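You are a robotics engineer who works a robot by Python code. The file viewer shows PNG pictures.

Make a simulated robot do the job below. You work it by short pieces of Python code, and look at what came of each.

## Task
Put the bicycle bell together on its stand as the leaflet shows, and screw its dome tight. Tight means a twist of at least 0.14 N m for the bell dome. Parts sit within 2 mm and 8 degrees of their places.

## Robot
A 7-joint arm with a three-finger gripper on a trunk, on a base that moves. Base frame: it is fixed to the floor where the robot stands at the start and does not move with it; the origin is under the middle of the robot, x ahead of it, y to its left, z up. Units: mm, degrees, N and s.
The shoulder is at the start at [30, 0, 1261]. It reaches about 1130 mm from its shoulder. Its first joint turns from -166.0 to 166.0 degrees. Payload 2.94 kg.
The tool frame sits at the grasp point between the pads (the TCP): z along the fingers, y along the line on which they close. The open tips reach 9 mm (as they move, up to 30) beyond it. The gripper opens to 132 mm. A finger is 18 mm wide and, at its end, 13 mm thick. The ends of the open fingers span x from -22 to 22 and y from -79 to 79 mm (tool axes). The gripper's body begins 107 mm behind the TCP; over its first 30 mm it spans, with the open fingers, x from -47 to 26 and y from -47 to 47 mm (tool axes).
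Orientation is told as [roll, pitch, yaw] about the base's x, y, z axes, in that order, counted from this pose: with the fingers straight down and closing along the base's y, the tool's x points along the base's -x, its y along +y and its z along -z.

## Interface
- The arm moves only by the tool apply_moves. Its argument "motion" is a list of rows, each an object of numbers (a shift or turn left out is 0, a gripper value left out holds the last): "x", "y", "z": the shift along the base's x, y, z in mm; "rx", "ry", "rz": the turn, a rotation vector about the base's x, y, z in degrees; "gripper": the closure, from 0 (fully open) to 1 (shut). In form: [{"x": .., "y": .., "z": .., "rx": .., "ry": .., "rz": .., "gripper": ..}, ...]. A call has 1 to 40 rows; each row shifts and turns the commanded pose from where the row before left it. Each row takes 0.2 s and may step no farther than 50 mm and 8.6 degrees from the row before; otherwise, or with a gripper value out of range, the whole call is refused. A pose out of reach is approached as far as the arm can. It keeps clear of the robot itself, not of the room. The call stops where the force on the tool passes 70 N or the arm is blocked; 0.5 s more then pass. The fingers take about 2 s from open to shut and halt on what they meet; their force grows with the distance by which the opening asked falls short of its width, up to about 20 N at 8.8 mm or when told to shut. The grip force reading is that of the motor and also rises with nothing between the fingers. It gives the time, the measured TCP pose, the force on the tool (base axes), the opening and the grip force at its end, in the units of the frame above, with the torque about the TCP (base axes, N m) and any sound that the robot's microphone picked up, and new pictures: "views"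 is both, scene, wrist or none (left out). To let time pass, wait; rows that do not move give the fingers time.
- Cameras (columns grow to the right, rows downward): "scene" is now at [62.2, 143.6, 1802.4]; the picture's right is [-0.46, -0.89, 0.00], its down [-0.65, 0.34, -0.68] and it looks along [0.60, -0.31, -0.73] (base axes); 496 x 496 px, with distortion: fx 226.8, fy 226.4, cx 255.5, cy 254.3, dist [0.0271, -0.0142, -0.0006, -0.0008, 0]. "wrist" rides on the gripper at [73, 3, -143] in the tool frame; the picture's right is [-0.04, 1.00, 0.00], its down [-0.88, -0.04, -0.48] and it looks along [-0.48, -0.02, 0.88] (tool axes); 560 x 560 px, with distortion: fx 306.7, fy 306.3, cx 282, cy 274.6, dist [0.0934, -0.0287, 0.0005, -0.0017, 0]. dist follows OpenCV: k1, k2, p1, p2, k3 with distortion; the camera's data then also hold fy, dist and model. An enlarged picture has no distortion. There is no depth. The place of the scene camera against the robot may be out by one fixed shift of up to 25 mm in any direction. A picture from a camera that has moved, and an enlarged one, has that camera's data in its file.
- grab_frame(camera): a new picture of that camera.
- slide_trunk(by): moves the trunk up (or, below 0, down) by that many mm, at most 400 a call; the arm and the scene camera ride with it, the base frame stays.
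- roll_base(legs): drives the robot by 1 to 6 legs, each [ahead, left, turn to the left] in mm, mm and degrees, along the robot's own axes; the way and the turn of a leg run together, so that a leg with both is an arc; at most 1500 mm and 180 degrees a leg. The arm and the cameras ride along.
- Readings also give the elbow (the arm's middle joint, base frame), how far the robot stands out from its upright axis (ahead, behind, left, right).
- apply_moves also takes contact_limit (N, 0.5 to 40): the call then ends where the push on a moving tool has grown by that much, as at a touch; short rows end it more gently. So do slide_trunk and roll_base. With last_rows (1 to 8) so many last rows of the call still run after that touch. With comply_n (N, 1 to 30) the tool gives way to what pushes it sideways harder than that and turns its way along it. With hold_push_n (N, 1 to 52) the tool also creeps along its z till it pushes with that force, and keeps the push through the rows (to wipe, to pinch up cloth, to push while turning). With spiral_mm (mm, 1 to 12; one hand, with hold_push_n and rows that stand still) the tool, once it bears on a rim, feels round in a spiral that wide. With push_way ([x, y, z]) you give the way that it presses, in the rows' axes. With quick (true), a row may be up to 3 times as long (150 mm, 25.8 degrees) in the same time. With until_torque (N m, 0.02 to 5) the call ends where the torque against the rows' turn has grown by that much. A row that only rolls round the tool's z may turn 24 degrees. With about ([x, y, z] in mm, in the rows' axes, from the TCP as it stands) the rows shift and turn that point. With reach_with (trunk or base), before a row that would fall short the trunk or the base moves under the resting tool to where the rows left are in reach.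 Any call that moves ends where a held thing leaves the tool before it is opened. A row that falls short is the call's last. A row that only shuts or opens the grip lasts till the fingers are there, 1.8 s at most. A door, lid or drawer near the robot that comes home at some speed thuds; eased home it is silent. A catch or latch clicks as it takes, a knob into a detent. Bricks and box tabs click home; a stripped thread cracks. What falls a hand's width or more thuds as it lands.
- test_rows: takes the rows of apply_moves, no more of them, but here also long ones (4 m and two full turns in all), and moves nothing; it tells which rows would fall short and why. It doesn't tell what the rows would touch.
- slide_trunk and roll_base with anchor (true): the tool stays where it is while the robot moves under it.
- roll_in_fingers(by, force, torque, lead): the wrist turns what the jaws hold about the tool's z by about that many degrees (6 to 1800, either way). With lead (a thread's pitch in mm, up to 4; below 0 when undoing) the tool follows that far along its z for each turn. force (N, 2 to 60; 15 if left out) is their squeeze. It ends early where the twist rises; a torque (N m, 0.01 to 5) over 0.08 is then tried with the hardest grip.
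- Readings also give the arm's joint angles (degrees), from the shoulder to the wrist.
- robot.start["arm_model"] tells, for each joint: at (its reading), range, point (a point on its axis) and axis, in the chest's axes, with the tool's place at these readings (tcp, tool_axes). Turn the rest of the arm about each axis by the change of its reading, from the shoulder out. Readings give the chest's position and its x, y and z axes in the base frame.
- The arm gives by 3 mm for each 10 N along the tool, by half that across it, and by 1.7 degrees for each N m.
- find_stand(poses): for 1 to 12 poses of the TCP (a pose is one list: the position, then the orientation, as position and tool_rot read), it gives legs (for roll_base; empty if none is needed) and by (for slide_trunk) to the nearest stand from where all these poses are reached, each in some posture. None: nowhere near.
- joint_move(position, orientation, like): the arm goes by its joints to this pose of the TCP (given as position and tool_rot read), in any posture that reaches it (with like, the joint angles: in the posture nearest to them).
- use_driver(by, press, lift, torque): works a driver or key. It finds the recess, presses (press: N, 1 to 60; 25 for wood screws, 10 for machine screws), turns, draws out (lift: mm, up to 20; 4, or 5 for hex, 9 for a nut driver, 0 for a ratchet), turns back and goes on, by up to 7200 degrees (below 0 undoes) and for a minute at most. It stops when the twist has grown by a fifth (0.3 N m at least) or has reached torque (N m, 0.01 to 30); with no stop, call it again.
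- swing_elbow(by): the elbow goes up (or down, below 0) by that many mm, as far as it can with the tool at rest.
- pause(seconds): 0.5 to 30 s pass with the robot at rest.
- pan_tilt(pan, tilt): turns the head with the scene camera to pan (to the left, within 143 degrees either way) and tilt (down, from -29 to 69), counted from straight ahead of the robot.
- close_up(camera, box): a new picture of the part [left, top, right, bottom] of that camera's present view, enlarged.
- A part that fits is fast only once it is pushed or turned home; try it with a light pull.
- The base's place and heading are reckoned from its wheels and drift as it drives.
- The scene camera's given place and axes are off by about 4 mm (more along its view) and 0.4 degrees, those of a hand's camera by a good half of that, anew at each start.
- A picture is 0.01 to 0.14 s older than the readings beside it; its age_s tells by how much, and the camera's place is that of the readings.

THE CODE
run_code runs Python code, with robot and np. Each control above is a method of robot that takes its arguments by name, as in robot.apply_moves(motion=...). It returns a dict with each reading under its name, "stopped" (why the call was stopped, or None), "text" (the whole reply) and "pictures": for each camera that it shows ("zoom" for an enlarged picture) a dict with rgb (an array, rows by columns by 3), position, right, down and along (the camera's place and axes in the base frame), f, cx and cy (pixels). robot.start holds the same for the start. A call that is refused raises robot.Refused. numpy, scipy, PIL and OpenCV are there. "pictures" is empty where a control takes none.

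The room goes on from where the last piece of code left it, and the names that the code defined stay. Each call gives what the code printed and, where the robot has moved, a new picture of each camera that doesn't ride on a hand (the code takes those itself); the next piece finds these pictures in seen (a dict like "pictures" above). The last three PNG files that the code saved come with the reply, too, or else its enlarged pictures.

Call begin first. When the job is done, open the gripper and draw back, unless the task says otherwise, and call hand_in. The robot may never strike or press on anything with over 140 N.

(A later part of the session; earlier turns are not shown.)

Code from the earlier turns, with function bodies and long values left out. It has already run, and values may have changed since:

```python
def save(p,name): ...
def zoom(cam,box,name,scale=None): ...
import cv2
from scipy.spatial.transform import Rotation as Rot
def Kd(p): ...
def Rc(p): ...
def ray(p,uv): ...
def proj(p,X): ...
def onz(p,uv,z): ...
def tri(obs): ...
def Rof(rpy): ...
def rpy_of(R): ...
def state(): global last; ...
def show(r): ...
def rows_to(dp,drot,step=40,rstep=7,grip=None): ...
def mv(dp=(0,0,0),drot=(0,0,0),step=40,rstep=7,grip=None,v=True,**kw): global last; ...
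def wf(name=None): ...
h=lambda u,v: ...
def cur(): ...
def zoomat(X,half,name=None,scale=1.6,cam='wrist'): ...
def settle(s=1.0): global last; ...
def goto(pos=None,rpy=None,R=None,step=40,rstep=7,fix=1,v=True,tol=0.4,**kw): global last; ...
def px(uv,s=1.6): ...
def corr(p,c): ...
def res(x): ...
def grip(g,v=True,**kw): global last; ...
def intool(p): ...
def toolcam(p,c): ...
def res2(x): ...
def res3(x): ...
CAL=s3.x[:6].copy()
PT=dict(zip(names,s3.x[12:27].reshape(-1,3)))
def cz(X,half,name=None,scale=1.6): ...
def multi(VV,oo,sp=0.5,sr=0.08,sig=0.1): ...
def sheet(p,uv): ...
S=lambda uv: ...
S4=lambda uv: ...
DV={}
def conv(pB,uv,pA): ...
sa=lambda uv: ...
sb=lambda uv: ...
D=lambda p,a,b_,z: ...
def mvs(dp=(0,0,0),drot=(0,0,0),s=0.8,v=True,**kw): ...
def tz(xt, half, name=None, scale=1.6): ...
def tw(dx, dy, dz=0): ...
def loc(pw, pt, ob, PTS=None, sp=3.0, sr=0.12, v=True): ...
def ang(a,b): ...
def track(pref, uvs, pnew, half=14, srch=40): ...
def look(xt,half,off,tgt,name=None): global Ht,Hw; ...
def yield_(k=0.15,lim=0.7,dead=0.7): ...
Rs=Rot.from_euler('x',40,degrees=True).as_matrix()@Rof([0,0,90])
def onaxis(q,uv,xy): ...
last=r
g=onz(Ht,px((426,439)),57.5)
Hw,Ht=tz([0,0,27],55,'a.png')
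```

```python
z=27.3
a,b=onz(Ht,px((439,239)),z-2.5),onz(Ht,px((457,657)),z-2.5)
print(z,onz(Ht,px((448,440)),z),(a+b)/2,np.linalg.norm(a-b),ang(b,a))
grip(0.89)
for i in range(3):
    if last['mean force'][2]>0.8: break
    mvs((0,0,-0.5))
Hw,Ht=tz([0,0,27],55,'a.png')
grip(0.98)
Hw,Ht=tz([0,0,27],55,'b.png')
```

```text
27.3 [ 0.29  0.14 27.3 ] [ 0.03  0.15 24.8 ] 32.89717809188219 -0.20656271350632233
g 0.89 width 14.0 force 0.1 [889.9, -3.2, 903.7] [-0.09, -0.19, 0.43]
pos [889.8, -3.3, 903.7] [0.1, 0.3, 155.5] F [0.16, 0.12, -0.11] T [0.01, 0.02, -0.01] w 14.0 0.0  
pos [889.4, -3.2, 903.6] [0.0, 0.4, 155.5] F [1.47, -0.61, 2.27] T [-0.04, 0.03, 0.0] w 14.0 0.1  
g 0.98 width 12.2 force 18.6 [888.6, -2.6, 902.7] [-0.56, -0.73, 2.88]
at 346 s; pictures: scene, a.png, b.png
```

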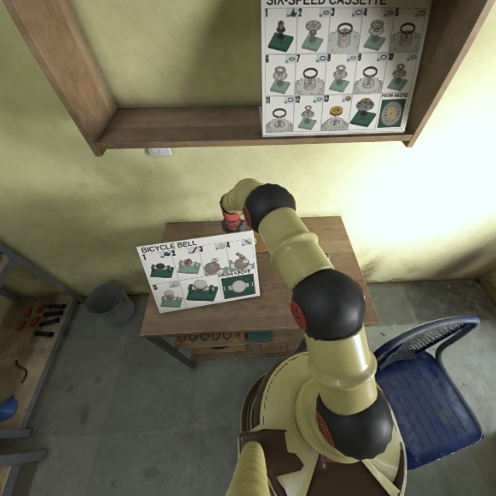

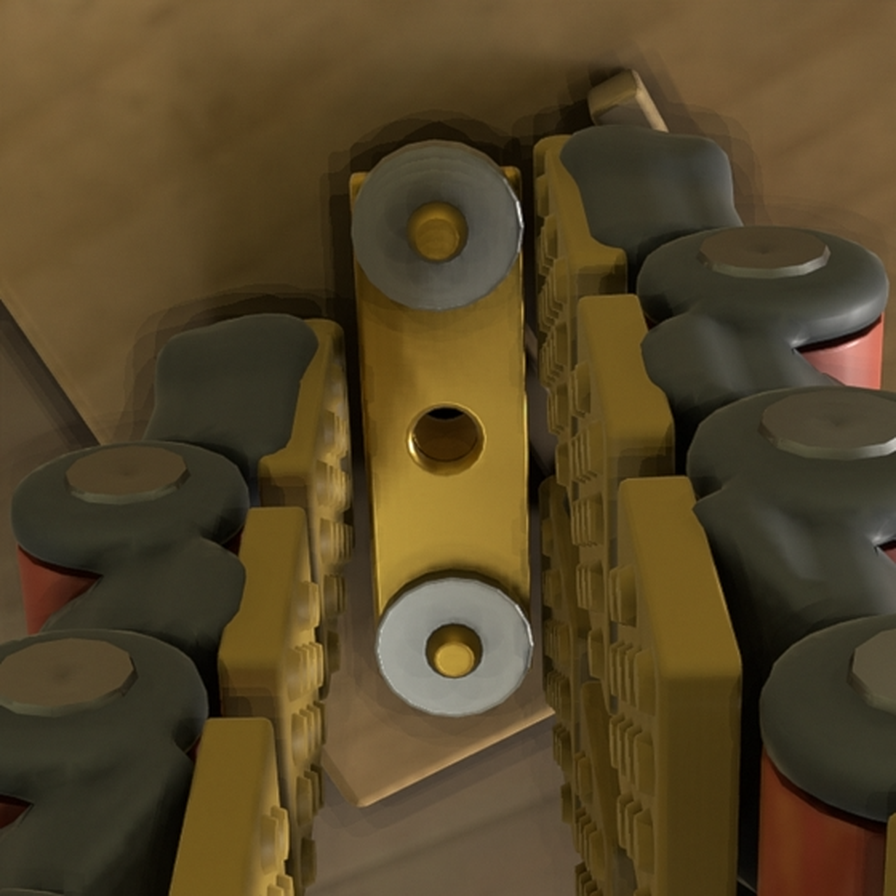

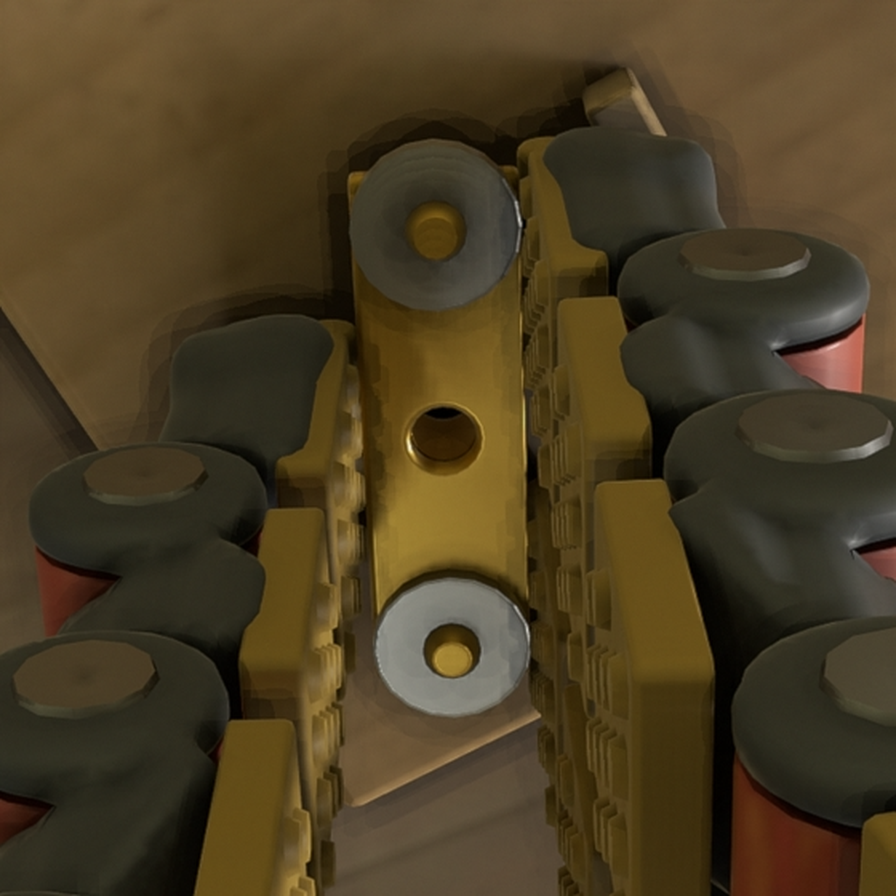

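```python
mvs((0,0,12),step=3)
Hw,Ht=tz([0,0,27],55,'a.png')
def crop_same(p1,p2,box): 
    return cv2.phaseCorrelate(np.float32(cv2.cvtColor(p1['rgb'],cv2.COLOR_RGB2GRAY)[box[1]:box[3],box[0]:box[2]]),np.float32(cv2.cvtColor(p2['rgb'],cv2.COLOR_RGB2GRAY)[box[1]:box[3],box[0]:box[2]]))
print(last['grip_width'],last['finger_force'])
```

```text
pos [889.9, -3.6, 914.5] [0.1, 0.3, 155.5] F [-0.11, -0.07, -0.34] T [-0.05, -0.01, 0.0] w 12.2 18.7  
12.2 18.7
at 348 s; pictures: scene, a.png
```

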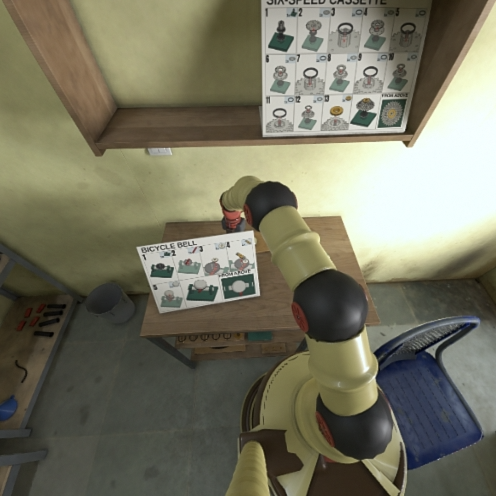

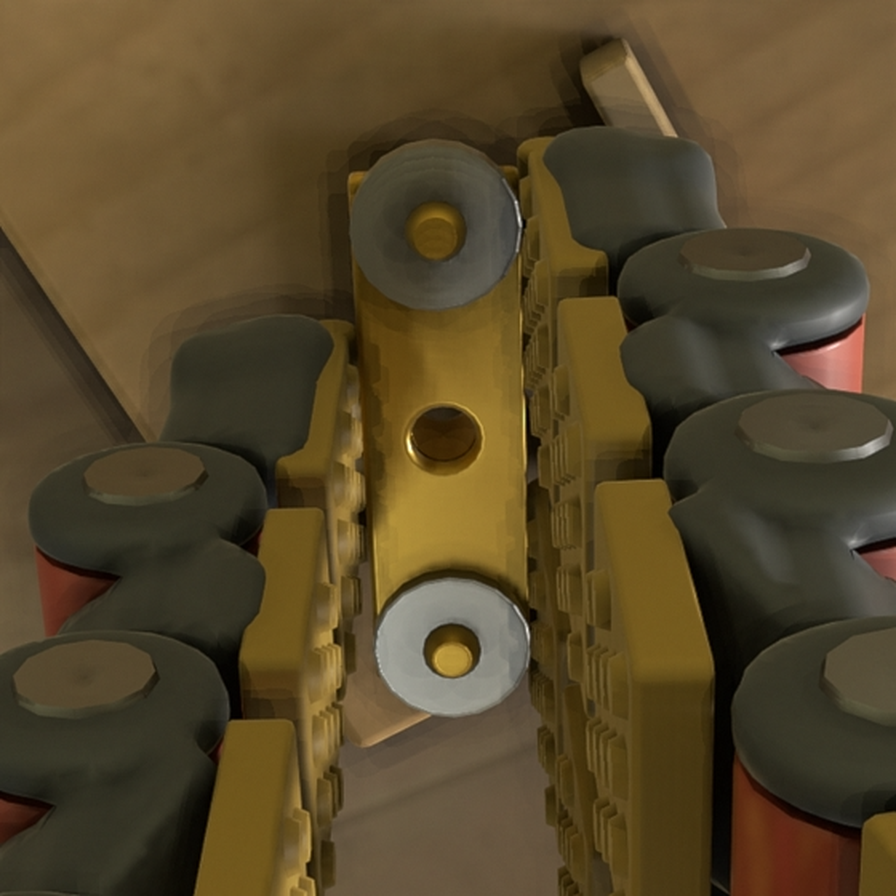

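```python
SH=onz(Ht,px((444,439)),27.0); SB=SH+[0,0,10.4]; print(SH)
mvs((5,-10,45),step=12,v=False)
goto([900,-170,1005],[0,0,120],fix=0,v=False,step=20)
goto([800,-340,1015],[0,0,57.7],fix=0,v=False,step=20)
goto(list(PT['P'][:2])+[1005],[0,0,57.7],fix=0,step=10); print(last['joint angles'])
Hw,Ht=tz([10,0,50],85,'a.png')
print(proj(Hw,[PT[k] for k in ['P','G','L','T1','T2']])*1.6)
```

```text
[ 0.51 -0.14 27.  ]
{'stopped': None, 't': 360.2, 'position': [777.3, -361.3, 1004.8], 'tool_rot': [0.0, 0.3, 57.7], 'wrist_force': [0.0, 0.5, 0.2], 'ft_torque': [-0.02, 0.03, 0.03], 'grip_width': 12.2, 'finger_force': 18.7}
[14.0, 18.3, 39.9, 80.7, -0.3, 40.7, -71.5]
[[440.91 526.72]
 [343.33 442.85]
 [521.26 365.39]
 [605.88 247.06]
 [661.06 341.24]]
at 360 s; pictures: scene, a.png
```

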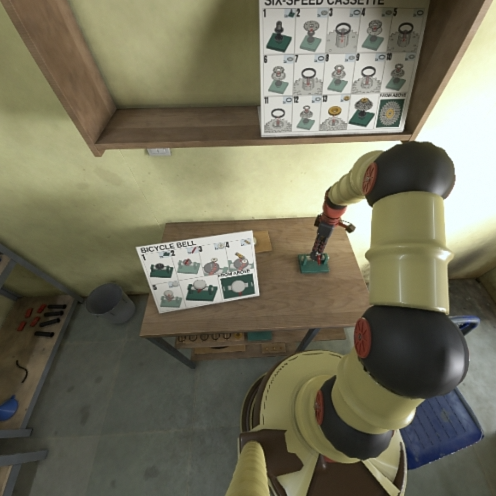

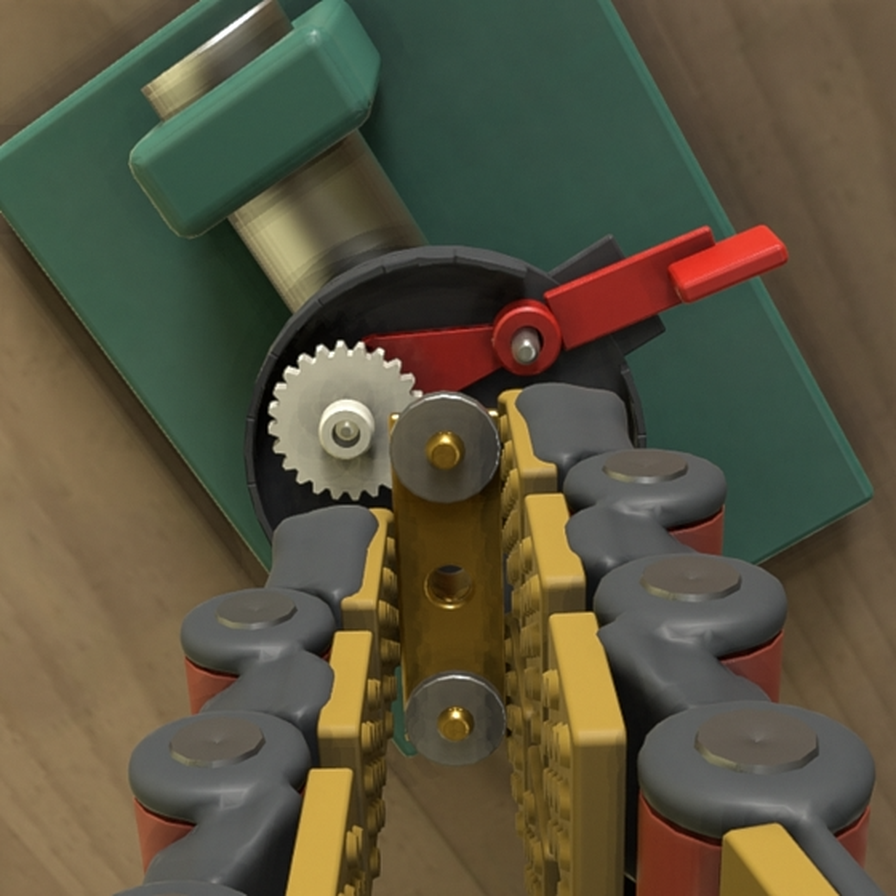

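```python
t,R,q=loc(Hw,Ht,dict(G=(346,430),L=(526,353),T1=(611,235),T2=(665,329)),sp=1.5)
e=t+R@SB-PT['P']; print('bottom - tip',e)
mvs((-e[0],-e[1],-(e[2]-3.5)),step=4,contact_limit=2)
Hw,Ht=tz([16,6,48],62,'a.png')
print(proj(Hw,[PT[k] for k in ['P','G','L','T1','T2']])*1.6)
```

```text
res [ 0.1   0.06 -0.08 -0.02 -0.08 -0.08  0.07  0.05] tcp [ 776.99 -361.72 1004.73] read [ 777.3 -361.3 1004.8] rpy [-0.19  0.18 57.79]
bottom - tip [-0.86 -0.09 14.11]
pos [778.2, -361.6, 994.1] [0.0, 0.3, 57.7] F [-0.39, -0.08, -0.19] T [-0.01, 0.02, -0.05] w 12.2 18.9  
[[390.74 632.7 ]
 [250.16 512.16]
 [504.97 401.44]
 [625.59 232.24]
 [703.51 367.03]]
at 362 s; pictures: scene, a.png
```

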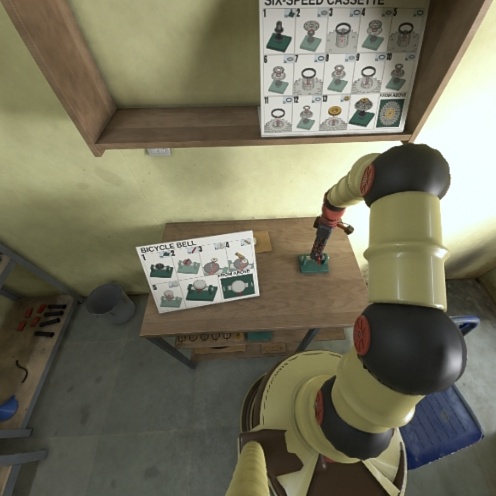

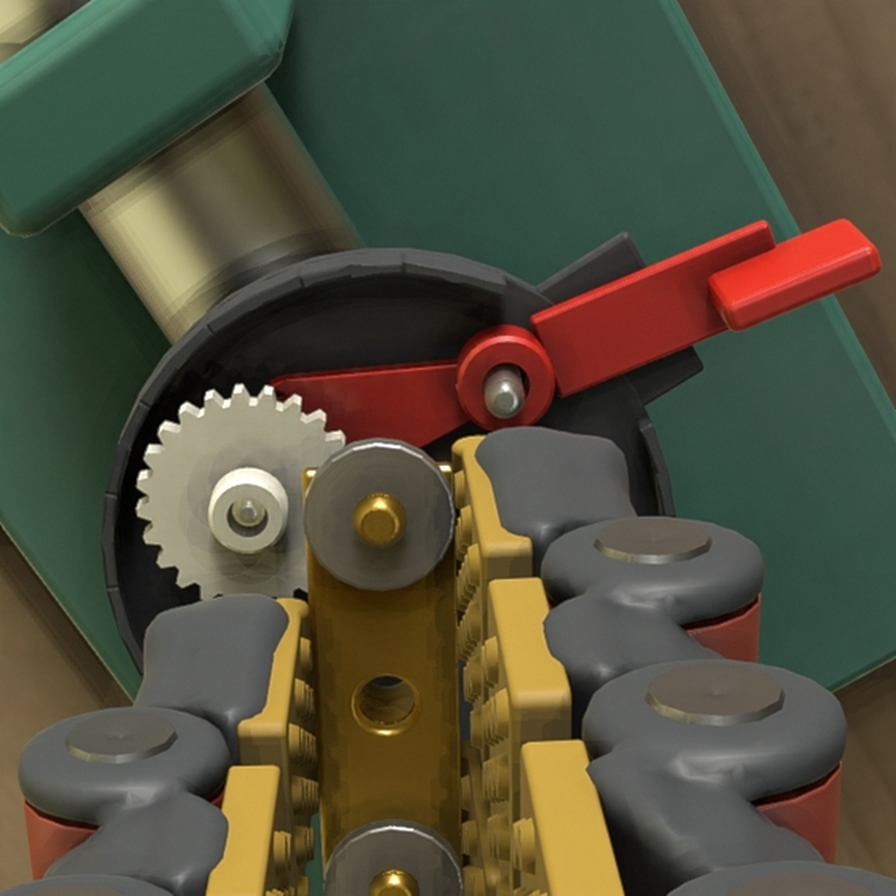

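```python
ob=dict(G=(247,513),L=(504,402),T1=(626,232),T2=(704,367))
t,R,q=loc(Hw,Ht,ob,sp=1.5); REF=(q,ob)
e=t+R@SB-PT['P']; print('bottom - tip',e)
for i in range(4):
    if np.hypot(e[0],e[1])<0.3: break
    mvs((-e[0]*.7,-e[1]*.7,0),v=False)
    e=look([16,6,48],62,SB,PT['P'])
for i in range(7):
    d=yield_()
    if not d.any() and e[2]>-1: d=-0.5*e[:2]
    mvs((d[0],d[1],-1.0))
    e=look([16,6,48],62,SB,PT['P'],'a.png')
    F=last['mean force']
    if F[2]>1.2+0.3*np.hypot(F[0],F[1]): break
```

```text
res [ 0.05  0.01  0.   -0.01 -0.04 -0.04 -0.01  0.03] tcp [ 778.6  -361.09  993.76] read [ 778.2 -361.6  994.1] rpy [-0.05  0.16 57.8 ]
bottom - tip [0.68 0.61 3.14]
   err [-0.22  0.63  3.47] 4
   err [-0.13 -0.47  2.64] 4
   err [-0.15 -0.47  2.76] 4
   err [0.06 0.43 3.17] 4
pos [777.1, -362.0, 994.4] [0.0, 0.3, 57.7] F [0.35, 0.19, -0.36] T [0.0, -0.01, 0.01] w 12.2 18.8  
   err [-0.66  0.34  1.46] 4
pos [776.8, -362.1, 991.6] [0.0, 0.3, 57.7] F [-0.31, 0.09, -0.08] T [0.0, 0.01, -0.02] w 12.2 18.9  
weak L 0.7822608351707458
   err [ 0.16 -0.41  0.31] 3
pos [778.5, -360.4, 992.0] [0.0, 0.3, 57.7] F [-0.02, -0.22, -0.31] T [-0.03, 0.0, 0.03] w 12.2 18.4  
   err [ 0.46  0.53 -0.55] 4
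pos [778.5, -360.5, 991.5] [0.0, 0.3, 57.7] F [-0.37, -0.41, 0.62] T [-0.04, 0.04, 0.01] w 12.2 18.8  
   err [ 0.43  0.3  -0.89] 4
pos [777.8, -361.4, 989.3] [0.0, 0.3, 57.7] F [0.01, 0.18, -0.43] T [-0.02, 0.03, -0.01] w 12.2 18.6  
weak L 0.752726137638092
   err [-0.31  0.19 -2.52] 3
pos [777.7, -361.4, 989.4] [0.0, 0.3, 57.7] F [0.26, -0.14, -0.31] T [0.01, 0.0, -0.02] w 12.2 18.9  
weak L 0.7540860772132874
   err [-0.34  0.17 -2.52] 3
pos [777.3, -361.5, 986.8] [0.0, 0.3, 57.7] F [0.09, 0.19, -0.28] T [0.0, 0.02, -0.03] w 12.2 19.0  
weak L 0.7395815849304199
   err [-0.13  0.08 -4.33] 3
at 376 s; pictures: scene, a.png
```

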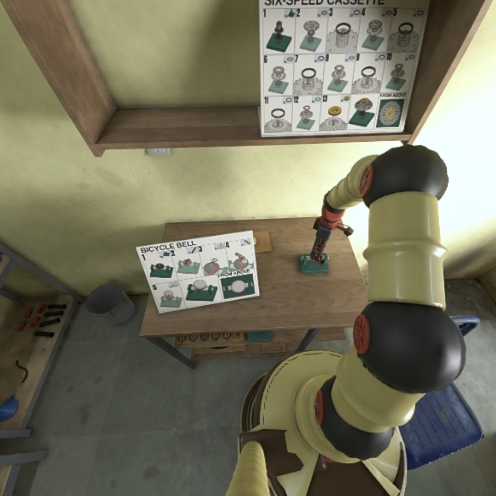

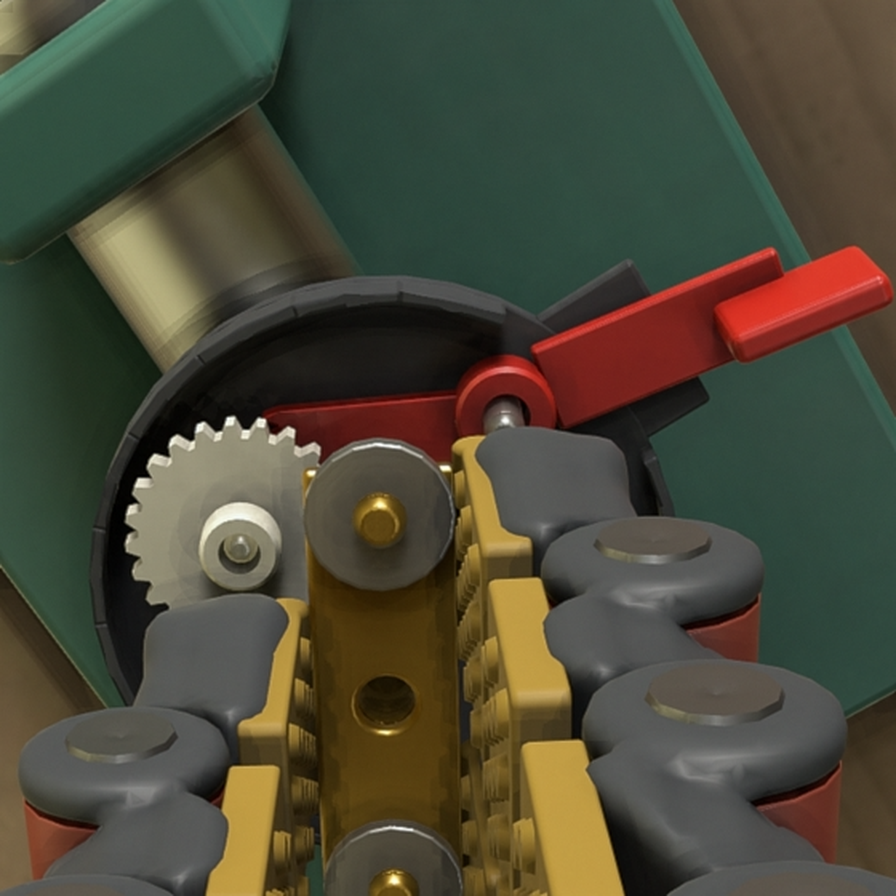

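```python
REF=(REF[0],{k:v for k,v in REF[1].items() if k!='L'})
zcmd=-4.3
for i in range(14):
    d=yield_()
    dz=-1.5 if zcmd>-15 else -0.9
    mvs((d[0],d[1],dz)); zcmd+=dz
    if zcmd<-13:
        if 'G' in REF[1]: REF=(REF[0],{k:v for k,v in REF[1].items() if k!='G'})
    e=look([16,6,48],62,SB,PT['P'])
    F=last['mean force']
    if F[2]>1.0+0.3*np.hypot(F[0],F[1]) or zcmd<-19.5: break
print(zcmd)
Hw,Ht=tz([8,0,32],70,'a.png')
```

```text
pos [778.5, -362.3, 986.1] [0.0, 0.3, 57.7] F [0.13, 0.1, -0.28] T [-0.02, 0.01, 0.0] w 12.2 19.0  
   err [ 0.05 -0.03 -6.23] 3
pos [777.1, -361.0, 983.5] [0.0, 0.3, 57.7] F [0.07, -0.07, -0.14] T [0.02, -0.01, 0.03] w 12.2 18.9  
   err [ 0.07 -0.18 -6.74] 3
pos [777.5, -362.3, 982.8] [0.0, 0.3, 57.7] F [-0.32, -0.11, 0.12] T [0.02, 0.01, -0.03] w 12.2 18.7  
   err [ 0.16 -0.36 -8.45] 3
pos [778.0, -362.8, 980.6] [0.0, 0.3, 57.7] F [-0.51, 0.23, -0.13] T [0.02, 0.05, -0.03] w 12.2 18.9  
   err [  0.16  -0.38 -10.29] 3
pos [777.5, -362.5, 979.6] [0.0, 0.3, 57.7] F [-0.11, 0.04, -0.02] T [0.0, 0.01, 0.03] w 12.2 19.1  
weak G 0.7345713973045349
   err [ -0.54  -0.74 -11.09] 2
pos [777.2, -362.2, 978.2] [0.0, 0.3, 57.7] F [0.27, -0.16, -0.16] T [0.02, 0.04, -0.01] w 12.2 18.7  
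   err [ -0.44  -0.11 -12.22] 2
pos [776.7, -361.1, 975.2] [0.0, 0.3, 57.7] F [-0.1, -0.22, -0.03] T [-0.03, 0.0, 0.0] w 12.2 18.7  
   err [ -0.2    0.01 -14.86] 2
pos [777.8, -361.8, 974.4] [0.0, 0.3, 57.7] F [-0.34, 0.26, 0.22] T [0.0, 0.0, 0.03] w 12.2 19.0  
   err [ -0.    -0.82 -16.18] 2
pos [777.4, -362.6, 974.7] [0.0, 0.3, 57.7] F [-0.39, 0.65, -0.16] T [0.01, 0.02, -0.02] w 12.2 18.5  
   err [  0.1   -0.61 -17.46] 2
pos [775.9, -363.0, 973.7] [0.0, 0.2, 57.7] F [0.61, 0.05, -0.19] T [-0.01, 0.01, -0.02] w 12.2 18.5  
   err [ -0.63  -0.81 -17.19] 2
pos [777.3, -362.1, 971.8] [0.0, 0.3, 57.7] F [-0.31, -0.34, -0.33] T [0.0, 0.02, 0.0] w 12.2 19.0  
   err [  0.08  -0.36 -17.8 ] 2
pos [777.4, -362.2, 971.1] [0.0, 0.3, 57.7] F [-0.26, -0.09, 0.09] T [0.01, 0.02, 0.01] w 12.2 18.7  
   err [  0.13  -0.4  -18.53] 2
-19.899999999999995
at 392 s; pictures: scene, a.png
```

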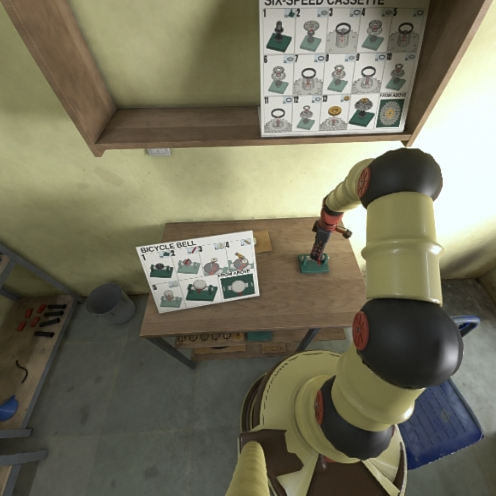

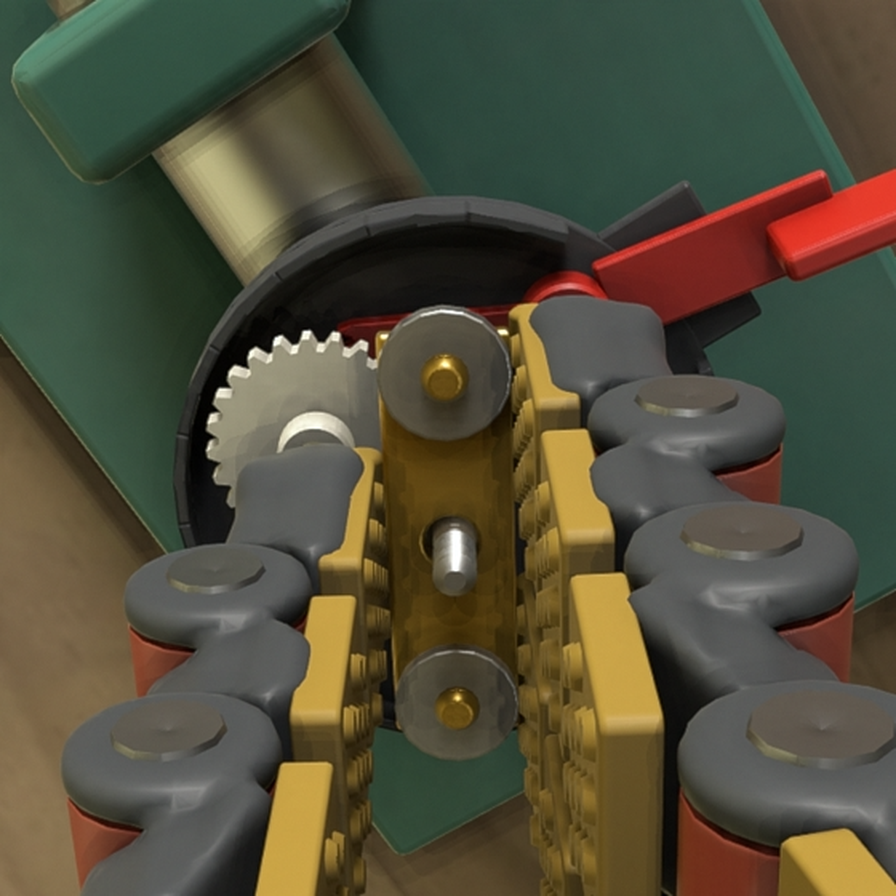

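```python
grip(0.875)
Hw,Ht=tz([8,0,32],70,'a.png')
mvs((0,0,35),step=5)
grip(0.3)
SA=cz([772,-365,938],62,'b.png')
```

```text
g 0.875 width 16.4 force 0.0 [777.3, -362.1, 971.4] [-0.69, 0.87, 2.32]
pos [777.2, -362.6, 1007.1] [0.1, 0.3, 57.7] F [-0.18, 0.02, -0.03] T [-0.02, 0.01, -0.01] w 16.6 0.1  
g 0.3 width 91.9 force 0.1 [778.1, -362.5, 1008.0] [-0.17, 0.01, 0.09]
at 399 s; pictures: scene, a.png, b.png
```

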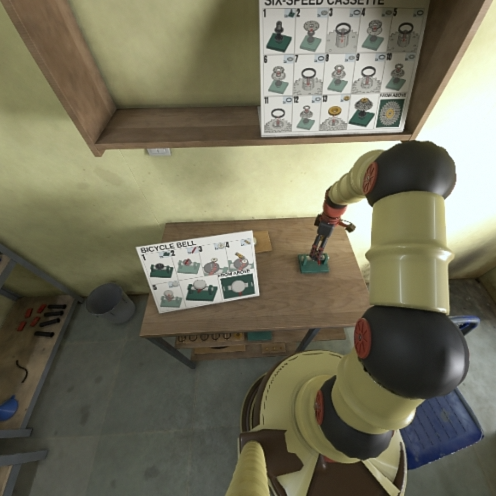

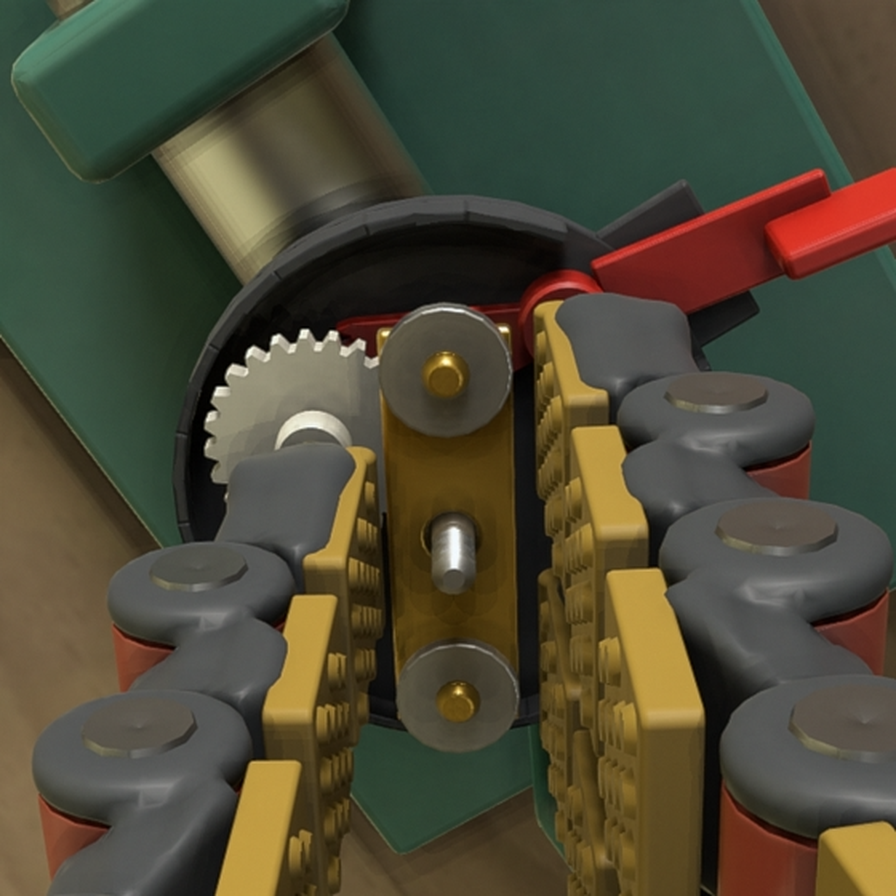

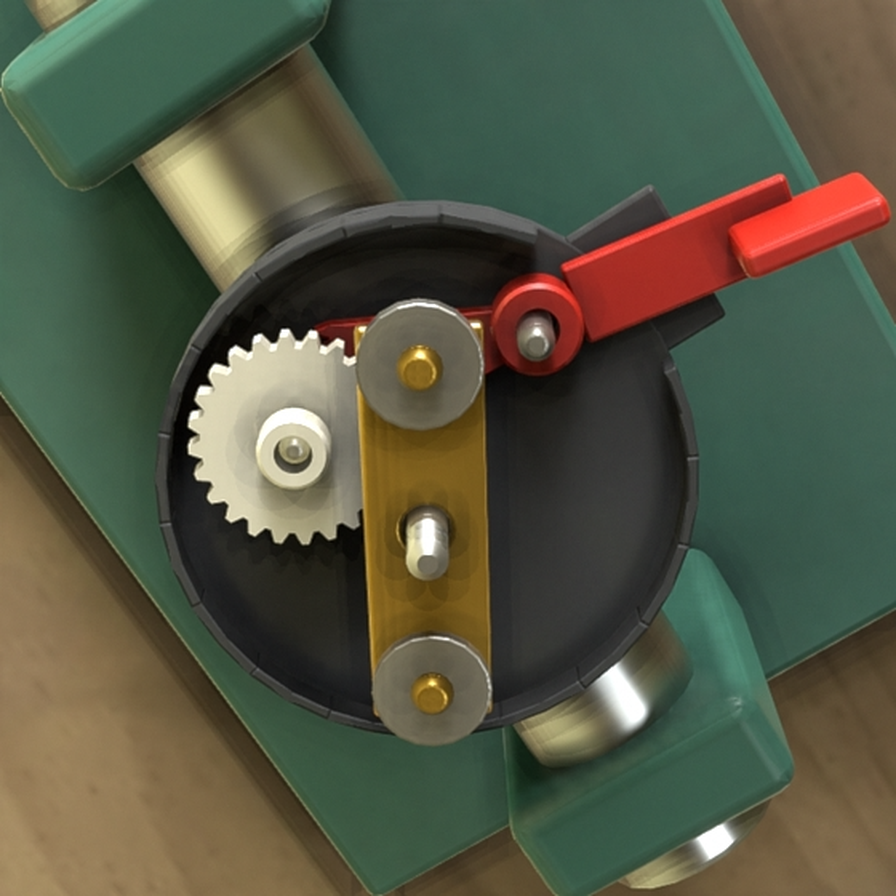

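```python
grip(0.0)
goto([776,-400,1005],[0,0,90],fix=0,v=False)
goto([772,-420,962],R=Rs,fix=0,step=15); print(last['joint angles'])
SB1=cz([772,-366,938],55,'a.png')
goto([776,-400,1010],[0,0,90],fix=0,step=15); print(last['joint angles'])
```

```text
g 0.0 width 132.1 force 0.1 [778.2, -362.6, 1008.3] [-0.23, -0.04, -0.18]
{'stopped': None, 't': 406.2, 'position': [774.4, -422.3, 961.9], 'tool_rot': [-0.4, -40.0, 90.5], 'wrist_force': [-0.9, 0.2, -0.3], 'ft_torque': [-0.01, -0.01, 0.03], 'grip_width': 132.1, 'finger_force': 0.0}
[33.4, 40.5, 34.8, 63.3, 35.0, 69.8, -144.8]
{'stopped': None, 't': 408.8, 'position': [776.0, -399.6, 1008.0], 'tool_rot': [-0.2, -0.1, 89.5], 'wrist_force': [-0.2, 0.8, 0.2], 'ft_torque': [0.0, -0.01, -0.01], 'grip_width': 132.1, 'finger_force': 0.0}
[17.7, 19.4, 38.7, 80.0, 0.3, 41.4, -107.5]
at 409 s; pictures: scene, a.png
```

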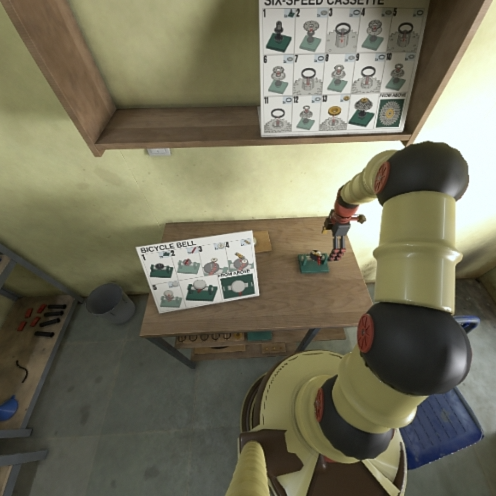

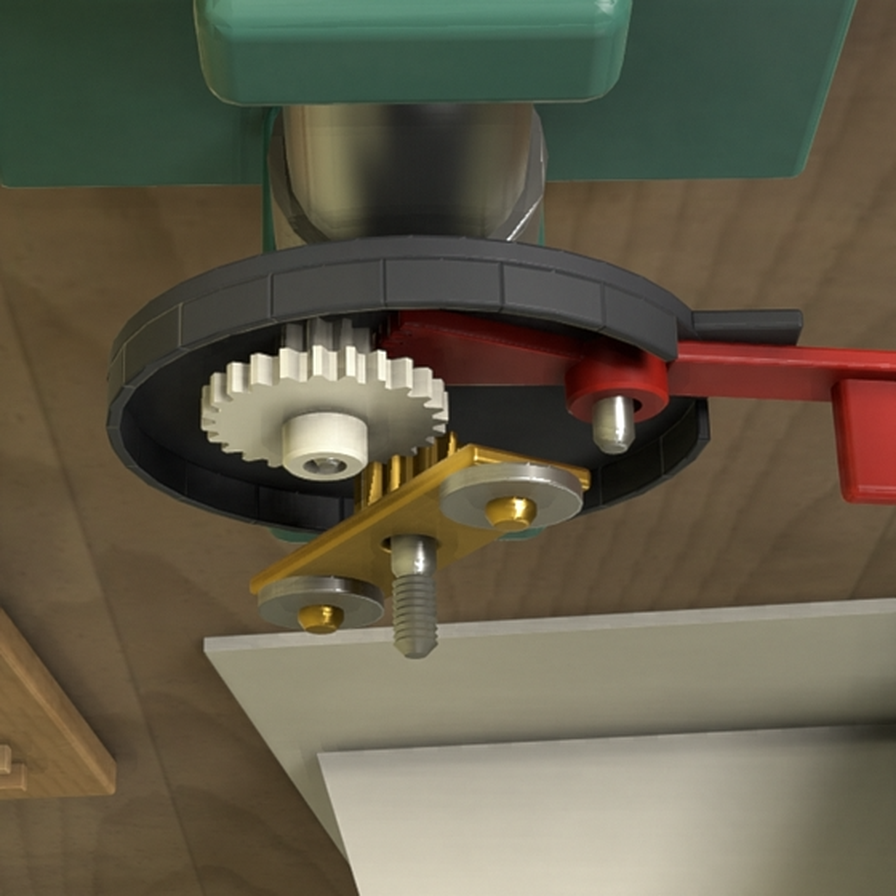

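```python
_,_,qa=loc(SA,toolcam(SA,CAL),dict(P=(427,565),L=(537,347),G=(292,450),T1=(650,185),T2=(724,313)),sp=1.5)
_,_,qb=loc(SB1,toolcam(SB1,CAL),dict(P=(416,654),L=(613,449),T1=(802,328),G=(326,465)),sp=1.0)
w1=tri([(qa,px((418,371))),(qb,px((511,524)))]);w2=tri([(qa,px((432,697))),(qb,px((319,628)))]);print(w1,w2,ang(w1[0],w2[0]))
print('plate top',tri([(qa,px((426,527))),(qb,px((410,543)))]))
a1=onz(qa,px((563,266)),929.7);a2=onz(qa,px((783,177)),929.7);print('lever',ang(a2,a1))
goto([900,-200,990],[0,0,90],fix=0,v=False)
goto([927,-110,960],[0,0,90],fix=0)
DV['b']=cz([927,-80,875],68,'a.png')
goto([927,-150,935],R=Rot.from_euler('x',30,degrees=True).as_matrix()@Rof([0,0,90]),fix=0,step=15); print(last['joint angles'],last['elbow'])
DV['c']=cz([927,-80,875],68,'b.png')
```

```text
res [-0.07 -0.08 -0.17 -0.13  0.11  0.11  0.03  0.01  0.1   0.09] tcp [ 777.7  -361.52 1006.65] read [ 778.1 -362.5 1008. ] rpy [-0.11  0.15 57.76]
res [-0.1   0.41 -0.05  0.23 -0.11 -0.61  0.26 -0.04] tcp [ 774.37 -426.19  959.59] read [ 774.4 -422.3  961.9] rpy [ -1.07 -39.97  90.95]
(array([ 769.2 , -376.08,  945.95]), [0.04, 0.04]) (array([ 787.  , -348.03,  945.28]), [0.19, 0.19]) 57.596381847317296
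plate top (array([ 777.99, -362.11,  942.17]), [0.09, 0.09])
lever -12.44333747365004
{'stopped': None, 't': 414.6, 'position': [925.1, -111.6, 955.6], 'tool_rot': [0.0, 0.2, 90.0], 'wrist_force': [0.3, 1.0, 0.0], 'ft_torque': [0.01, 0.01, 0.01], 'grip_width': 132.1, 'finger_force': 0.0}
{'stopped': None, 't': 417.2, 'position': [928.1, -148.7, 936.4], 'tool_rot': [-0.2, -30.3, 90.0], 'wrist_force': [0.6, 1.0, 0.2], 'ft_torque': [-0.01, 0.03, -0.03], 'grip_width': 132.1, 'finger_force': 0.0}
[5.2, 46.3, 32.1, 54.7, 37.5, 55.9, -119.4] [589.9, -255.1, 1424.2]
at 417 s; pictures: scene, a.png, b.png
```

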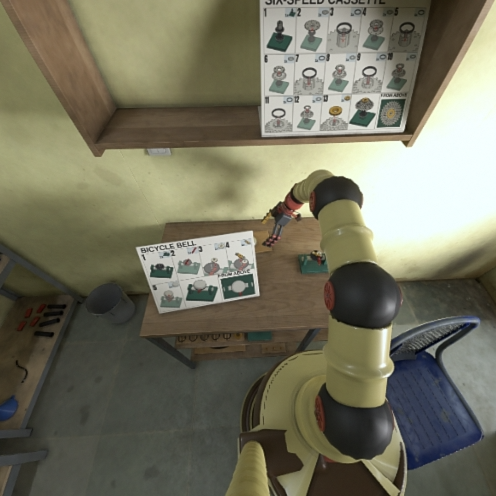

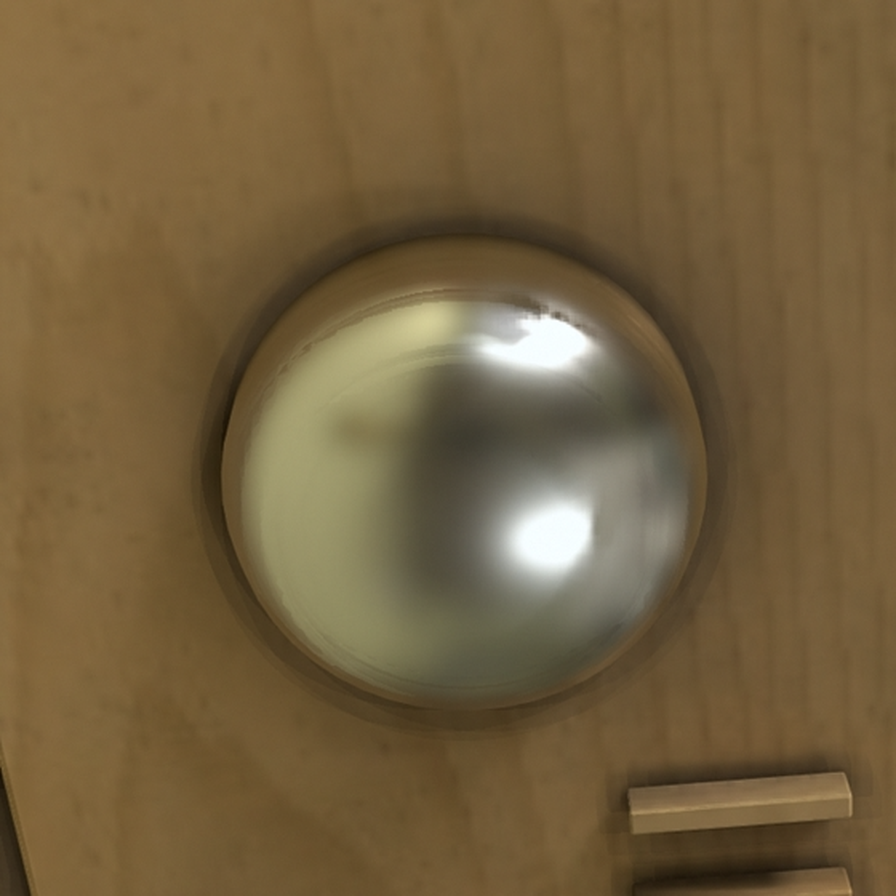

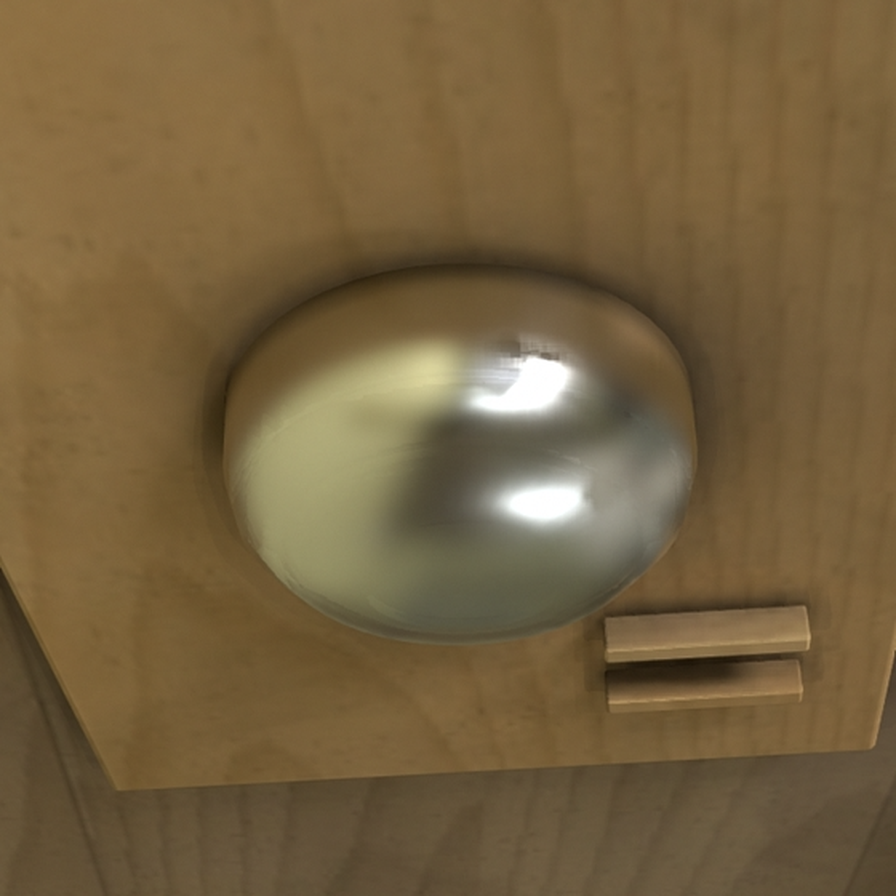

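```python
def circ(P):
    P=np.array(P)[:,:2];A=np.c_[2*P,np.ones(len(P))];s=np.linalg.lstsq(A,(P**2).sum(1),rcond=None)[0];r=np.sqrt(s[2]+s[0]**2+s[1]**2);return s[:2],r,np.abs(np.linalg.norm(P-s[:2],axis=1)-r).max()
nb=[(465,235),(400,244),(330,275),(270,330),(235,400),(530,243),(600,278),(660,335),(695,405)]
nc=[(460,265),(390,272),(320,293),(260,332),(232,375),(530,270),(600,290),(655,325),(685,368)]
for z in [864,865.5,867]:
    print(z,circ([onz(DV['b'],px(p),z) for p in nb]),circ([onz(DV['c'],px(p),z) for p in nc]))
c=DV['c']; ctr=[927,-80]
# silhouette: far side profile
for k,uv in [('c',(458,644)),('b',(465,710))]:
    o,v=ray(DV[k],px(uv)); print(k,[ (r_,round((o+v*((ctr[1]+r_-o[1])/v[1]))[2],1)) for r_ in (0,10,15,20,25,29)])
goto([927,-110,960],[0,0,90],fix=0,step=15)
```

```text
864 (array([926.91, -75.36]), np.float64(29.622400358085525), np.float64(0.24059607095598068)) (array([927.24, -73.85]), np.float64(30.154722625051377), np.float64(0.18338104466501193))
865.5 (array([926.89, -76.04]), np.float64(29.43190581088485), np.float64(0.23904885535292308)) (array([927.23, -75.84]), np.float64(29.8691436999613), np.float64(0.18164434284855702))
867 (array([926.87, -76.73]), np.float64(29.241411263702265), np.float64(0.23750163976026784)) (array([927.21, -77.83]), np.float64(29.583564774870037), np.float64(0.17990764101415024))
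c [(0, np.float64(901.2)), (10, np.float64(895.2)), (15, np.float64(892.3)), (20, np.float64(889.3)), (25, np.float64(886.3)), (29, np.float64(884.0))]
b [(0, np.float64(931.2)), (10, np.float64(914.9)), (15, np.float64(906.7)), (20, np.float64(898.6)), (25, np.float64(890.4)), (29, np.float64(883.9))]
{'stopped': None, 't': 419.6, 'position': [926.0, -110.8, 960.5], 'tool_rot': [0.2, 0.0, 90.2], 'wrist_force': [0.3, 0.1, -0.4], 'ft_torque': [0.01, -0.01, -0.01], 'grip_width': 132.1, 'finger_force': 0.0}
at 420 s; pictures: scene
```

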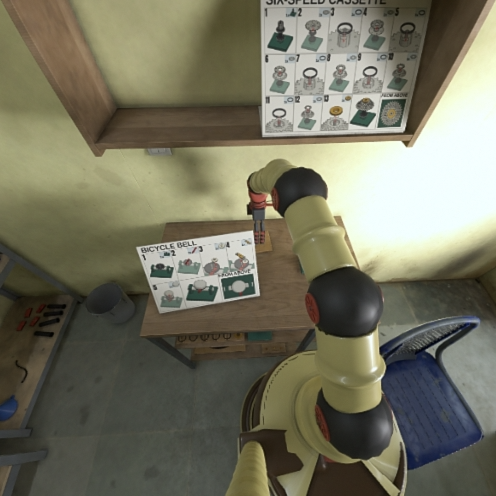

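```python
R50=Rot.from_euler('x',50,degrees=True).as_matrix()@Rof([0,0,90])
goto([927,-160,950],R=R50,fix=0,step=15)
goto([927,-140,910],R=R50,fix=0,step=10,contact_limit=3); print(last['joint angles'],last['elbow'])
DV['d']=cz([927,-76,877],56,'a.png')
goto([927,-160,950],R=R50,fix=0,step=15,v=False)
goto([927,-110,960],[0,0,90],fix=0,step=15); print(last['joint angles'])
```

```text
{'stopped': None, 't': 422.7, 'position': [927.4, -160.8, 950.1], 'tool_rot': [0.2, -50.1, 90.0], 'wrist_force': [-0.2, 0.6, -0.5], 'ft_torque': [-0.03, 0.03, -0.03], 'grip_width': 132.1, 'finger_force': 0.1}
{'stopped': None, 't': 426.1, 'position': [926.9, -140.1, 910.7], 'tool_rot': [0.2, -50.1, 90.0], 'wrist_force': [0.0, -0.7, -0.1], 'ft_torque': [-0.02, 0.01, 0.04], 'grip_width': 132.1, 'finger_force': 0.0}
[10.0, 56.6, 31.3, 48.0, 54.4, 68.4, -132.9] [608.3, -289.5, 1355.4]
{'stopped': None, 't': 432.0, 'position': [926.9, -108.0, 961.6], 'tool_rot': [0.0, -0.1, 89.8], 'wrist_force': [0.3, -0.9, 0.4], 'ft_torque': [0.0, 0.0, -0.01], 'grip_width': 132.1, 'finger_force': 0.0}
[-8.6, 42.9, 28.2, 58.0, 0.2, 50.6, -81.5]
at 432 s; pictures: scene, a.png
```

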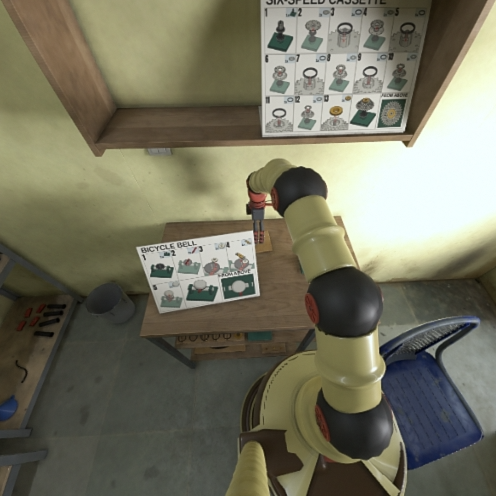

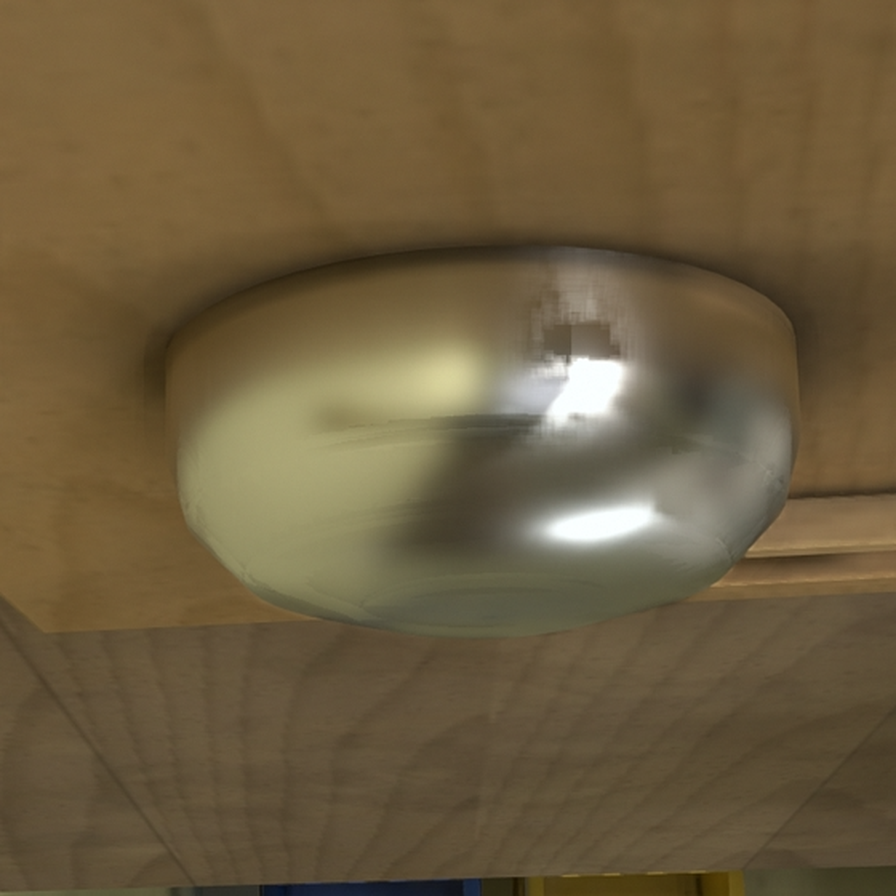

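```python
goto([880,-220,1010],[0,0,60],fix=0,v=False)
grip(0.5)
goto([778,-362,1010],[0,0,0],fix=0,v=False)
goto([777.8,-362.3,992],[0,0,0],fix=0,step=10)
Rw,Rt=tz([32,0,70],110,'a.png')
Rw2,Rt2=tz([14,0,55],60,'b.png')
print(proj(Rw2,[PT[k] for k in ['P','G','L','T1','T2']])*1.6)
```

```text
g 0.5 width 65.7 force 0.1 [881.1, -220.5, 1011.5] [-0.32, -0.2, 0.22]
{'stopped': None, 't': 443.7, 'position': [777.7, -361.3, 993.6], 'tool_rot': [0.2, 0.4, 0.0], 'wrist_force': [0.6, 1.1, -0.2], 'ft_torque': [-0.03, -0.01, -0.02], 'grip_width': 65.7, 'finger_force': 0.0}
[[442.6  675.4 ]
 [305.58 695.88]
 [350.18 420.17]
 [294.18 204.08]
 [462.73 202.49]]
at 444 s; pictures: scene, a.png, b.png
```

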